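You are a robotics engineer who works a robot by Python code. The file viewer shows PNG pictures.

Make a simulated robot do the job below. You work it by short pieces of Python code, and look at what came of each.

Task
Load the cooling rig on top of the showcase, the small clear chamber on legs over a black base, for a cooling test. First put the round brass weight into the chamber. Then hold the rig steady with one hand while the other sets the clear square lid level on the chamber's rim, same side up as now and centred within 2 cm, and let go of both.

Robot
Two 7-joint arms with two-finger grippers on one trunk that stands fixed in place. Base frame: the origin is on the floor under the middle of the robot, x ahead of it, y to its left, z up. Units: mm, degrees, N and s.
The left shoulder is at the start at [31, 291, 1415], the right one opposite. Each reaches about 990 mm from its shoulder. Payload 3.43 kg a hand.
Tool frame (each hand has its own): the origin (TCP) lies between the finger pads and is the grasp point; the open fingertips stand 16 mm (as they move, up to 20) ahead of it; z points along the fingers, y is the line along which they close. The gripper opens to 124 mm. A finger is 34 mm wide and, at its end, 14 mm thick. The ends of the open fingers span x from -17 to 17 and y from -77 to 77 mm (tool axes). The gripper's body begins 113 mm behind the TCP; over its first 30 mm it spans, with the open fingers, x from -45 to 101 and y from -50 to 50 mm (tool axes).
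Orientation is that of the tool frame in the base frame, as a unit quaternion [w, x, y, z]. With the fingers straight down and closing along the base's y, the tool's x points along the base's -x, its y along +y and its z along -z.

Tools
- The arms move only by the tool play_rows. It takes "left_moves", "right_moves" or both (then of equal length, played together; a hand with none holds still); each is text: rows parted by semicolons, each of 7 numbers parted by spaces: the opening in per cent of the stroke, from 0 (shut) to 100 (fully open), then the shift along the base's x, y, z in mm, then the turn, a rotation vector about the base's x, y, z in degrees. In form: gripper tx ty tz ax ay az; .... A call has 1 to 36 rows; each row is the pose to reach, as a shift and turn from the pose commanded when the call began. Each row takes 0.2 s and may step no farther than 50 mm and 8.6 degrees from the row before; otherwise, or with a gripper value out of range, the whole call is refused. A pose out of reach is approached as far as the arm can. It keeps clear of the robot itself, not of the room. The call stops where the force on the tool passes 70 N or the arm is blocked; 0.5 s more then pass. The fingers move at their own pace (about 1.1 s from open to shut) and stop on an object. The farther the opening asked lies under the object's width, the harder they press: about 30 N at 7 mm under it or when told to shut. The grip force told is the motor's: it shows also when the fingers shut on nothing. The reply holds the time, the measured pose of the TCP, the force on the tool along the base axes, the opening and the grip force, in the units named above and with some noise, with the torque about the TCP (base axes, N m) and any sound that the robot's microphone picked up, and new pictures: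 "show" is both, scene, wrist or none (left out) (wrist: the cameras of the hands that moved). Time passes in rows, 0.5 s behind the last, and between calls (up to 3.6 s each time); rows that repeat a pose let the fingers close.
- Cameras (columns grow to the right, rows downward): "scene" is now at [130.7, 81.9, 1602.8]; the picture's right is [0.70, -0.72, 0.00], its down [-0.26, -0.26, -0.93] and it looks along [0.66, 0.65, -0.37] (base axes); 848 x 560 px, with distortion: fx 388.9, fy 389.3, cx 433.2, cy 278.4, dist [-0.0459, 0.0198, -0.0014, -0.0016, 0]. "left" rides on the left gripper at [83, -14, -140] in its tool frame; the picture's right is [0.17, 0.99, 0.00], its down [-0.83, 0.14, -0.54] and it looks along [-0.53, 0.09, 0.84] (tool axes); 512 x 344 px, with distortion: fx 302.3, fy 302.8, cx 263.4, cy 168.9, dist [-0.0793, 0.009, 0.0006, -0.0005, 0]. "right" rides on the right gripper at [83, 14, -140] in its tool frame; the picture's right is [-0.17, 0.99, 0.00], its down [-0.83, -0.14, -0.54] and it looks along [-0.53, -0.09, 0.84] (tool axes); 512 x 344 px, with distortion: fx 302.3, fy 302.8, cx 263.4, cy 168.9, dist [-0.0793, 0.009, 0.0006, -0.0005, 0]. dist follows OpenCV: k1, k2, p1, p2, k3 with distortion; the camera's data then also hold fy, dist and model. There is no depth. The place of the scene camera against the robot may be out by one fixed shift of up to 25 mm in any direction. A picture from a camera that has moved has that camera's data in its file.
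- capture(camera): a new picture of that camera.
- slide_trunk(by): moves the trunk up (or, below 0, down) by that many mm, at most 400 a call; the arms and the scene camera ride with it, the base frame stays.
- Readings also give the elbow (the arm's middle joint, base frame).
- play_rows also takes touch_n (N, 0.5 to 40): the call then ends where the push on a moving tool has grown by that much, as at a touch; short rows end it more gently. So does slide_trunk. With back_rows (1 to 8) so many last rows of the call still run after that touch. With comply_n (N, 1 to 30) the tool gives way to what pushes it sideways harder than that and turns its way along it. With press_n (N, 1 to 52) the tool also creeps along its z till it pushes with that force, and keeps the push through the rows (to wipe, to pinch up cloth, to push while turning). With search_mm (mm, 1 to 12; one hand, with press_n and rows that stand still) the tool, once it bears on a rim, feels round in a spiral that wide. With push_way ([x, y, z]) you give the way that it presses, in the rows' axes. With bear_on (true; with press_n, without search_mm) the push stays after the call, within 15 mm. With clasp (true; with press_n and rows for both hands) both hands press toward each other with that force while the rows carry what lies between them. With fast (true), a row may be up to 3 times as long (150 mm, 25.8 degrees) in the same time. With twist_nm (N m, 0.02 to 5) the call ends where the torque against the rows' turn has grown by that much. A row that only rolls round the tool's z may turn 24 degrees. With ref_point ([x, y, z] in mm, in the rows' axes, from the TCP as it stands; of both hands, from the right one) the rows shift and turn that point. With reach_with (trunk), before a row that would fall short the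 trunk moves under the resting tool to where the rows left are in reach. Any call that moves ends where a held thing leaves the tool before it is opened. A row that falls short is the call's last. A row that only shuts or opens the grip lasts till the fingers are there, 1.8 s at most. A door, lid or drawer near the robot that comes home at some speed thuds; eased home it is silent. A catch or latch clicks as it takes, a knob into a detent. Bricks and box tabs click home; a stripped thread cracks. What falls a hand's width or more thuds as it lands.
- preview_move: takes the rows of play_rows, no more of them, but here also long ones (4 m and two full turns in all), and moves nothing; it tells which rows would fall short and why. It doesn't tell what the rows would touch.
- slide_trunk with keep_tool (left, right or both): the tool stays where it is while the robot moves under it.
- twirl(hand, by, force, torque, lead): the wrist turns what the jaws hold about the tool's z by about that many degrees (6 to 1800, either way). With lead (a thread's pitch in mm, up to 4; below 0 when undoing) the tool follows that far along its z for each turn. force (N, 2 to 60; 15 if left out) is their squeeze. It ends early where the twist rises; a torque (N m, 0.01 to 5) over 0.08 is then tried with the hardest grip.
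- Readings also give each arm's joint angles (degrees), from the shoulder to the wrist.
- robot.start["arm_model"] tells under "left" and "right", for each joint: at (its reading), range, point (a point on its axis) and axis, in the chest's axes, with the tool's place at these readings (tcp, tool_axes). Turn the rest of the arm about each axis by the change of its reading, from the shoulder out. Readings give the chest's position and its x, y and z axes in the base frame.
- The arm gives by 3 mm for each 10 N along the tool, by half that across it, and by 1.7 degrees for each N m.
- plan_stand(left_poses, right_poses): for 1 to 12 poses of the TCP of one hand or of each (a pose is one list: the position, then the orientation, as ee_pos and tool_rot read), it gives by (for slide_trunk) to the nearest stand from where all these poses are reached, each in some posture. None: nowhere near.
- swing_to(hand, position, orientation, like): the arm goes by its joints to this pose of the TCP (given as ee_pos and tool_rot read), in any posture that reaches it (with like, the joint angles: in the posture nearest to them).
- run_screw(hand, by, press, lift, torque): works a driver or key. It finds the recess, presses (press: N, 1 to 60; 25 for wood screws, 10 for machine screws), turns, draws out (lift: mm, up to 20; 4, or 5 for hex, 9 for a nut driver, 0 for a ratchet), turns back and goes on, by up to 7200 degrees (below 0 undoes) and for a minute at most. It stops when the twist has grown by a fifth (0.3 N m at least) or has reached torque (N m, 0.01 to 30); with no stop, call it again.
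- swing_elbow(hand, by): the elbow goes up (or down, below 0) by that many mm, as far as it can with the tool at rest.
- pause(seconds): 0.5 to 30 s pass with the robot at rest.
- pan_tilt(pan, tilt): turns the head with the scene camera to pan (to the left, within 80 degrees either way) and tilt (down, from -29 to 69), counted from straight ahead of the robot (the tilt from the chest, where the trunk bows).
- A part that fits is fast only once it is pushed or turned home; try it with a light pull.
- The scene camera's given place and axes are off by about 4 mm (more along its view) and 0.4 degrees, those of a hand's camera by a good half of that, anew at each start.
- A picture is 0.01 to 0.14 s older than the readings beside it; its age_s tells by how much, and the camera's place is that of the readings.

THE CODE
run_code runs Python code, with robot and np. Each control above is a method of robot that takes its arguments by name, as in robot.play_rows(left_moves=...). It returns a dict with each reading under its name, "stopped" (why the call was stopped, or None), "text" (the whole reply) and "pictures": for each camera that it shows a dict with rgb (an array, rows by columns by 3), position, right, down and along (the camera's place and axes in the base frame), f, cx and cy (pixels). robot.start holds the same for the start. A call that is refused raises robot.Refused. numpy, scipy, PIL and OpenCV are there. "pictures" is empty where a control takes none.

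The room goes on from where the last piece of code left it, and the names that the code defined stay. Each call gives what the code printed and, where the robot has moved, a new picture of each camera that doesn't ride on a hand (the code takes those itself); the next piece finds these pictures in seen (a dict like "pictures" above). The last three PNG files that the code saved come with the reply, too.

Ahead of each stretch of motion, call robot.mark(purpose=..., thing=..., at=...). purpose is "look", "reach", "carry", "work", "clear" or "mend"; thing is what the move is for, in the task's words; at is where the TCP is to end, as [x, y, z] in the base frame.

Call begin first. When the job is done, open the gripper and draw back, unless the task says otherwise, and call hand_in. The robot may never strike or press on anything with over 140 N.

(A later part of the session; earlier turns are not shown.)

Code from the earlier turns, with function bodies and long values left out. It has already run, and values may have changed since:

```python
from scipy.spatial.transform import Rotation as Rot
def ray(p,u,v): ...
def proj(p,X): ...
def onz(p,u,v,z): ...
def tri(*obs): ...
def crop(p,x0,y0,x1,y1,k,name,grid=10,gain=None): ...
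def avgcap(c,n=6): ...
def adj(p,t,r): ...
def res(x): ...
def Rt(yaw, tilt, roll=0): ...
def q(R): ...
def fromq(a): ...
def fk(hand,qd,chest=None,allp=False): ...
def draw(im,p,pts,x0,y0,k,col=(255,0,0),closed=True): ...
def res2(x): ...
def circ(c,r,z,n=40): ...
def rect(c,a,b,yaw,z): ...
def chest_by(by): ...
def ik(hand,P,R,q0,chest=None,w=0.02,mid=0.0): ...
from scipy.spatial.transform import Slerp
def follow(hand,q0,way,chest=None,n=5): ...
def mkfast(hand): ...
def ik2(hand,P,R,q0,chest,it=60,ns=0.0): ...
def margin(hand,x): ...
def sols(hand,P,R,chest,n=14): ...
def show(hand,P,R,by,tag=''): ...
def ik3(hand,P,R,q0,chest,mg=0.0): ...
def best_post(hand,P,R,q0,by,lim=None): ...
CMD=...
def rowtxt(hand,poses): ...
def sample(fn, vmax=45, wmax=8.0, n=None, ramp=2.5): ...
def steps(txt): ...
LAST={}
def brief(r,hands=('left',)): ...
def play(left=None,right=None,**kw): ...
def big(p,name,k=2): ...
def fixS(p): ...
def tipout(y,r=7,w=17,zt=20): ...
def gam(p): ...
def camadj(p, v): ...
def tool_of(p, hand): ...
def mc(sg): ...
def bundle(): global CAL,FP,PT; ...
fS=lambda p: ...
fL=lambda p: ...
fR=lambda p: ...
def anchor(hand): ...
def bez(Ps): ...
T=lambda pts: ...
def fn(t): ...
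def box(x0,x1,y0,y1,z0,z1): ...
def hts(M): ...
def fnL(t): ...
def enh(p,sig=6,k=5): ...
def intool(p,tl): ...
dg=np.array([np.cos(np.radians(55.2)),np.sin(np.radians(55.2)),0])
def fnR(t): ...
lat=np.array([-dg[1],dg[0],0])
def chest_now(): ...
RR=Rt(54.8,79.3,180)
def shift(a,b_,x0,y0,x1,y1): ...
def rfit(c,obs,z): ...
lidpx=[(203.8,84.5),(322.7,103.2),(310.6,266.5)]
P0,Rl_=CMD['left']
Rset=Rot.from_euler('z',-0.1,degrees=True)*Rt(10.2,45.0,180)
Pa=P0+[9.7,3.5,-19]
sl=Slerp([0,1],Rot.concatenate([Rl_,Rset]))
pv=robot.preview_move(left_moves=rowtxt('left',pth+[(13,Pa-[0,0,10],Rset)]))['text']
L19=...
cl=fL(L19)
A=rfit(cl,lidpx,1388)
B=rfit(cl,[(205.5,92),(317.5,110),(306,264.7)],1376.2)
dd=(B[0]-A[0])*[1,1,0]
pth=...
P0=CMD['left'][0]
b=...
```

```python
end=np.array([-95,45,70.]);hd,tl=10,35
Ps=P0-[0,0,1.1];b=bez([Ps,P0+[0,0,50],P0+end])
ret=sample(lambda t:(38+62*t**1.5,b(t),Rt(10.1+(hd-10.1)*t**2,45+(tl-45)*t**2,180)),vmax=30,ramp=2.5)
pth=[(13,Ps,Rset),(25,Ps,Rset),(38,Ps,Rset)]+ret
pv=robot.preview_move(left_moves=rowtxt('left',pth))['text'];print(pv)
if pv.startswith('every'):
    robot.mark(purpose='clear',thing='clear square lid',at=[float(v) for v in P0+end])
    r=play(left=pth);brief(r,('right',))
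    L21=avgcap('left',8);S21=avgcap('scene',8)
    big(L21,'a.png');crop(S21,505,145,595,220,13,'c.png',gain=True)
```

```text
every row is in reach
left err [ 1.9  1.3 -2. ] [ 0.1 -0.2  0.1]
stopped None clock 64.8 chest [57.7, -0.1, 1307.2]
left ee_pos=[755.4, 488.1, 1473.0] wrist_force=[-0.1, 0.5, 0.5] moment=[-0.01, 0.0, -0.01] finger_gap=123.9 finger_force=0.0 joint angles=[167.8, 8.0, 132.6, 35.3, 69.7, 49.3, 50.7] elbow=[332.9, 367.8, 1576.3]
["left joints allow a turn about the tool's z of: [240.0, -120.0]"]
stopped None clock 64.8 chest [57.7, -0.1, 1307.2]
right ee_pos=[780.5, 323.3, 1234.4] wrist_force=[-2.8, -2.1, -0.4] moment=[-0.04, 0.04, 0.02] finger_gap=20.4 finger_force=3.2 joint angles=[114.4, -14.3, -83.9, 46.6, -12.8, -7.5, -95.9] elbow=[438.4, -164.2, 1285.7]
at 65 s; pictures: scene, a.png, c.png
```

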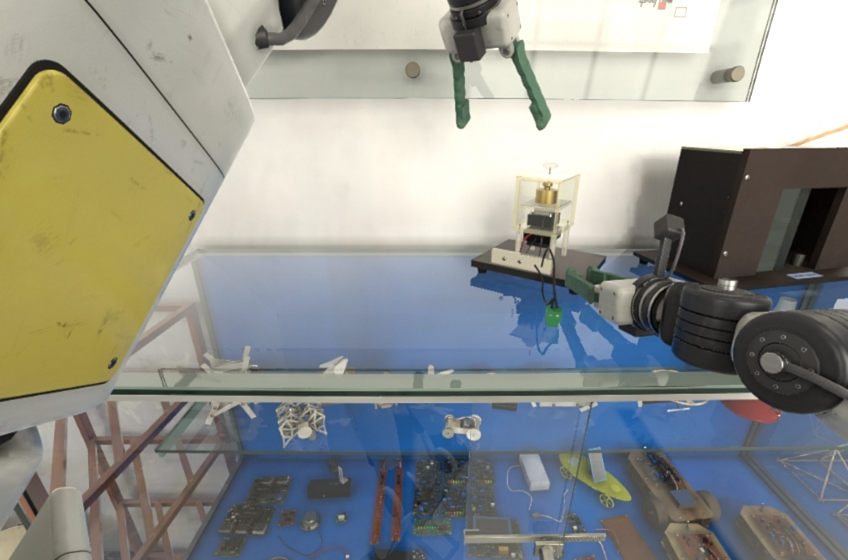

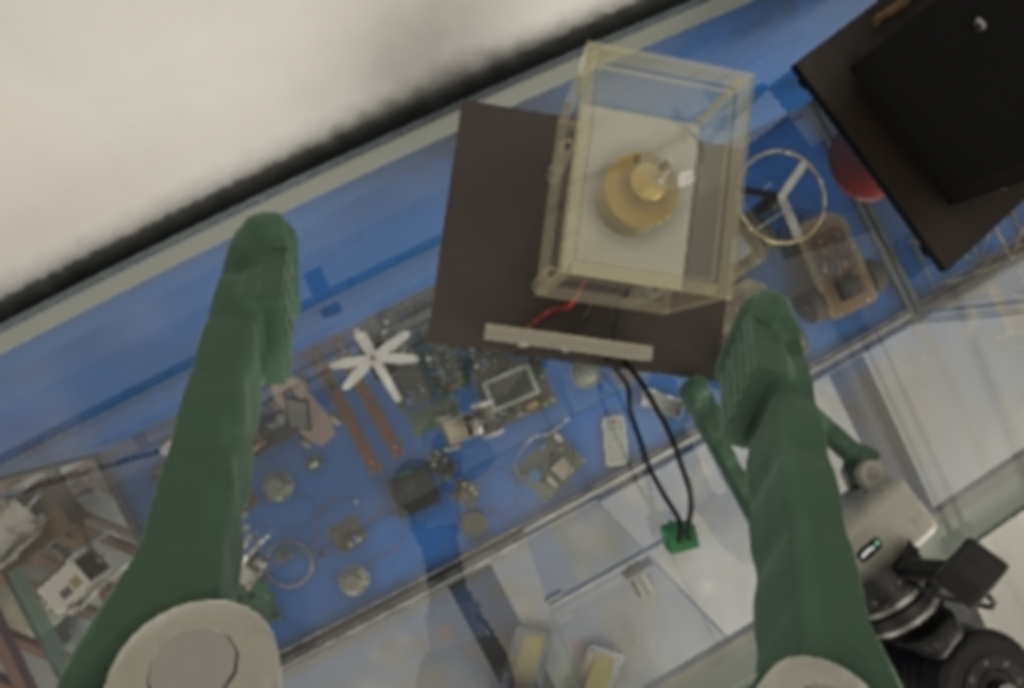

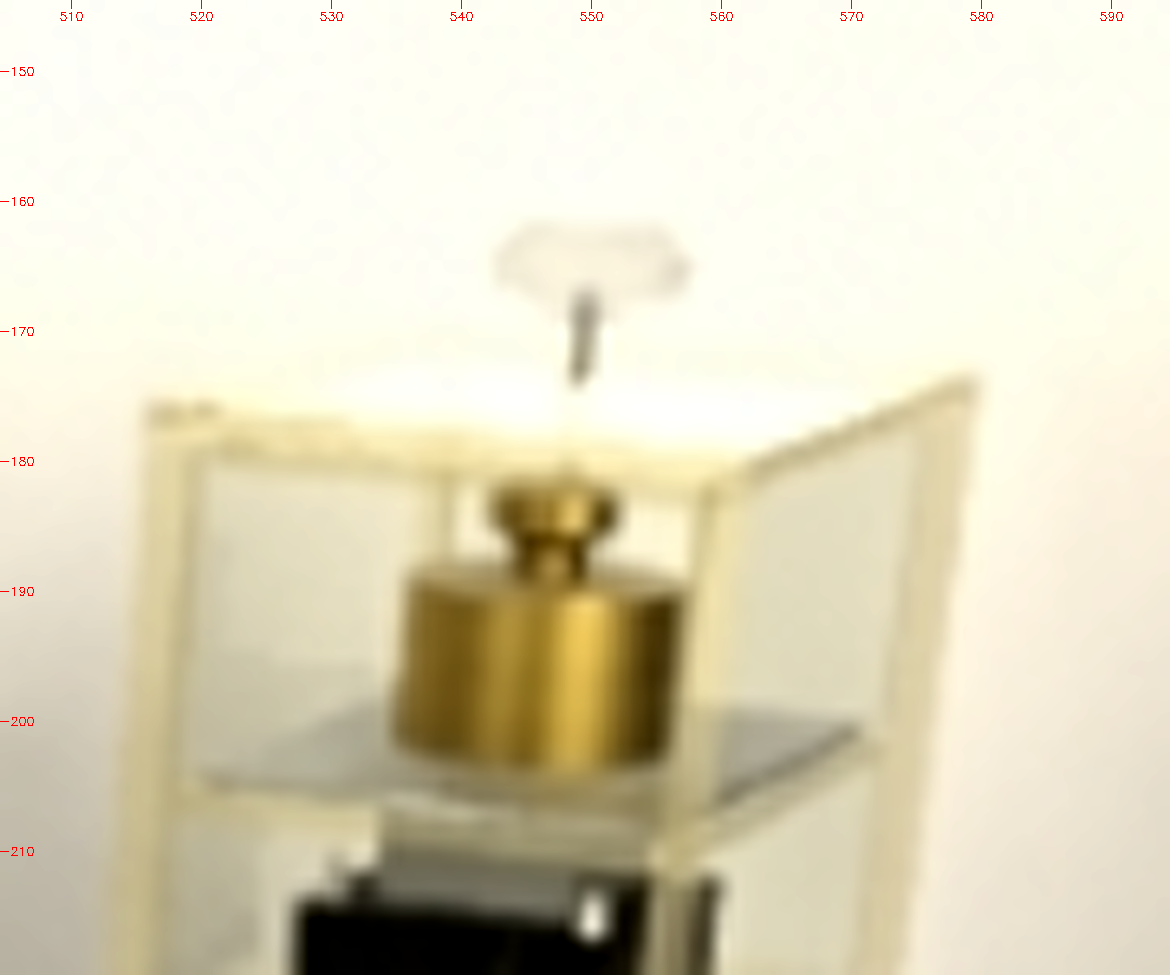

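```python
CMD['right']=(np.array(LAST['right_ee_pos']),RR);P0=CMD['right'][0]
Pe=P0-105*dg-15*lat+[0,0,85];b=bez([P0-2*dg,P0-35*dg+[0,0,25],Pe])
pth=[(28,P0-2*dg,RR)]+sample(lambda t:(28+72*max(0,(t-0.45)/0.55),b(t),RR),vmax=35,ramp=2.5)
pv=robot.preview_move(right_moves=rowtxt('right',pth))['text'];print(pv,len(pth))
if pv.startswith('every'):
    robot.mark(purpose='clear',thing='cooling rig',at=[float(v) for v in Pe])
    r=play(right=pth);brief(r)
    L22=avgcap('left',10);S22=avgcap('scene',8);R22=avgcap('right',6)
    crop(L22,205,10,390,200,6,'a.png');big(R22,'b.png');crop(S22,465,145,615,335,6,'c.png')
    print('rig shift px',shift(S21,S22,505,165,590,240),'box',shift(S21,S22,700,135,800,165))
```

```text
every row is in reach 7
right err [2.6 2.3 1.1] [-0.  -0.4 -0.1]
stopped None clock 66.9 chest [57.9, 0.2, 1307.2]
right ee_pos=[735.5, 230.8, 1320.5] wrist_force=[0.1, 0.0, 0.5] moment=[-0.06, -0.03, 0.0] finger_gap=124.1 finger_force=0.0 joint angles=[119.4, 4.3, -77.4, 76.8, -23.7, -18.0, -87.7] elbow=[462.6, -289.2, 1317.0]
["right joints allow a turn about the tool's z of: [180.0, -120.0]"]
stopped None clock 66.9 chest [57.9, 0.2, 1307.2]
left ee_pos=[756.2, 488.0, 1473.2] wrist_force=[-0.6, -0.3, 0.3] moment=[-0.01, -0.01, 0.0] finger_gap=123.9 finger_force=0.0 joint angles=[167.8, 8.2, 133.0, 34.9, 69.6, 49.7, 50.7] elbow=[332.7, 368.0, 1576.0]
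rig shift px [0.07000000029802322, -0.09000000357627869] box [-9.789999961853027, -0.18000000715255737]
at 67 s; pictures: scene, a.png, b.png, c.png
```

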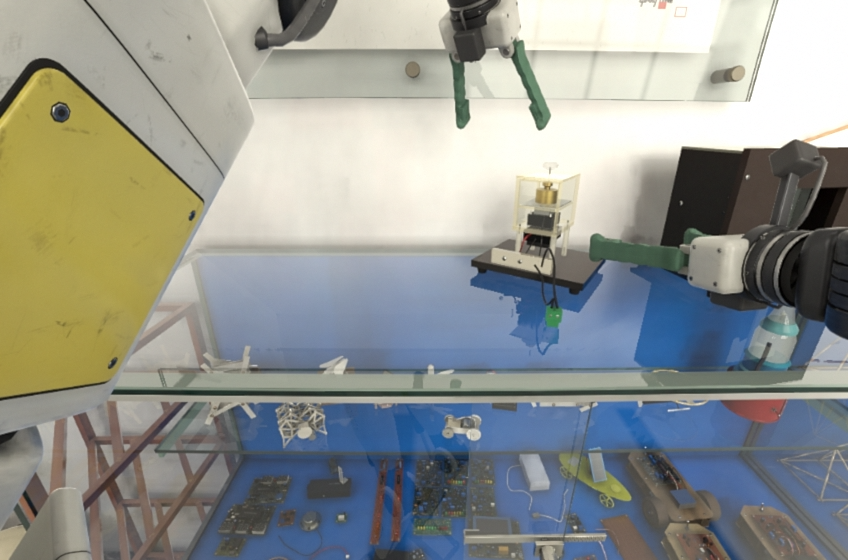

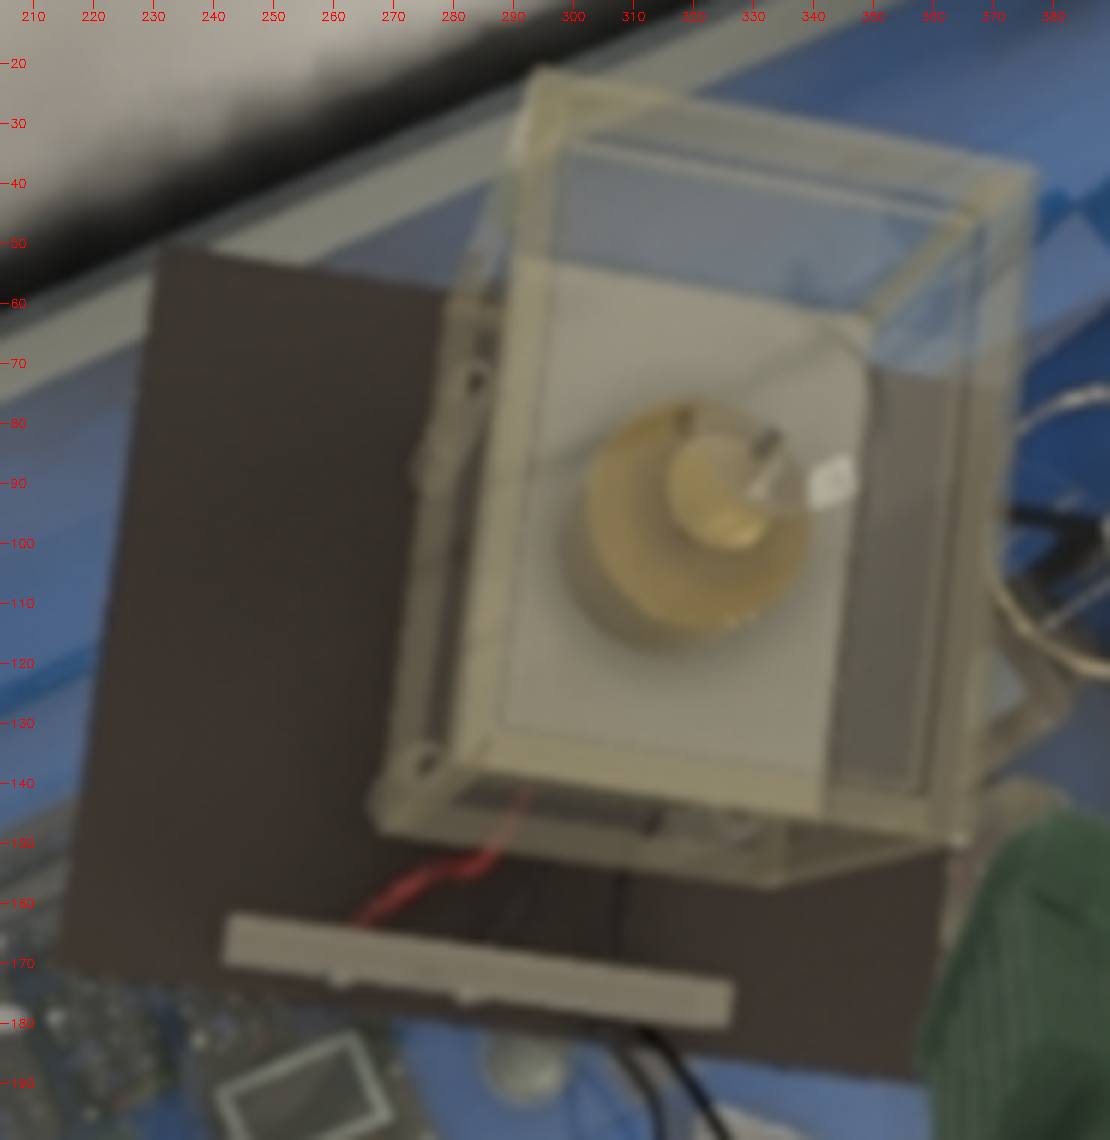

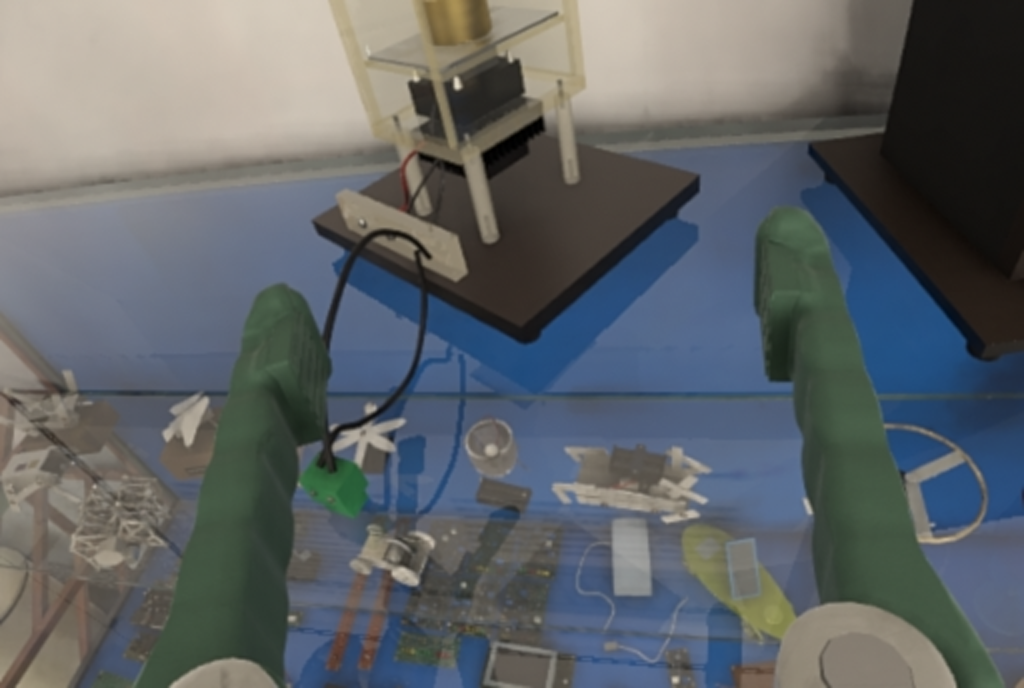

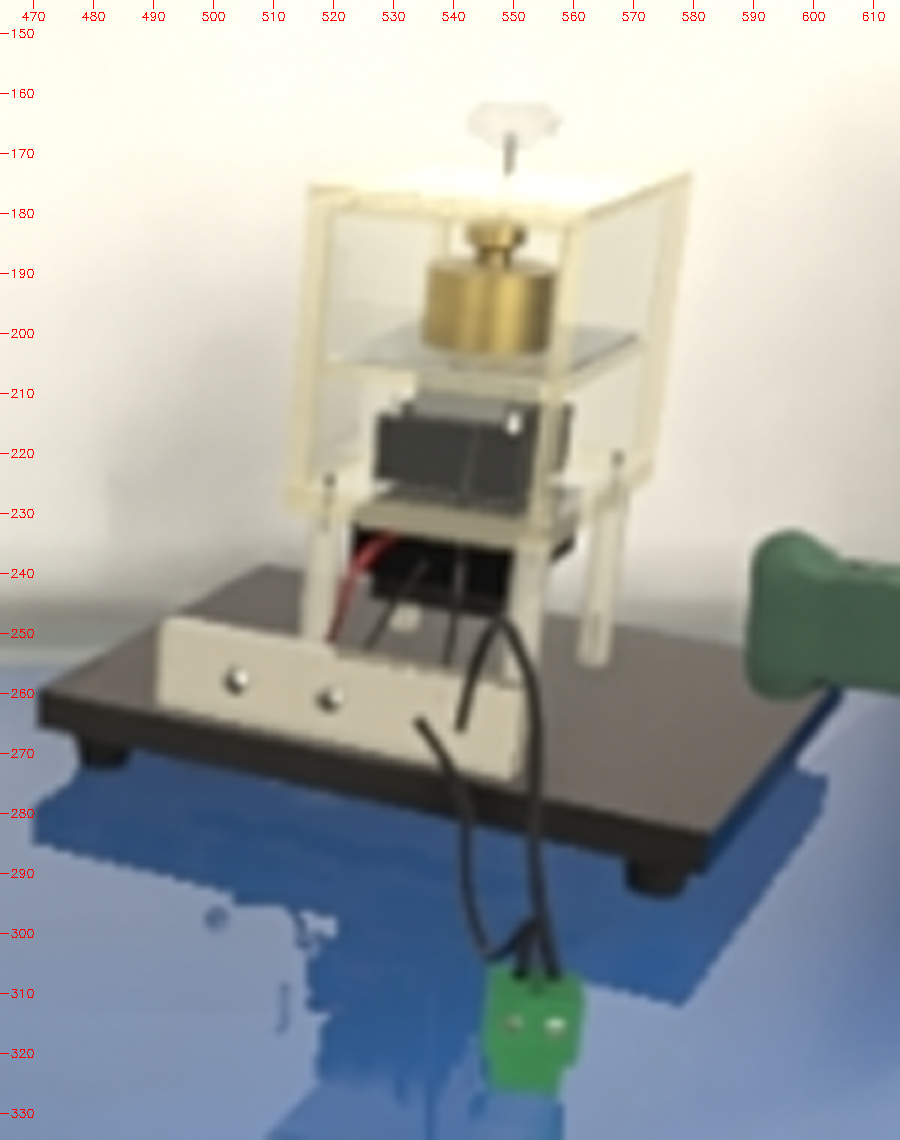

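Request:
hand_in()

```text
Handed in.
```

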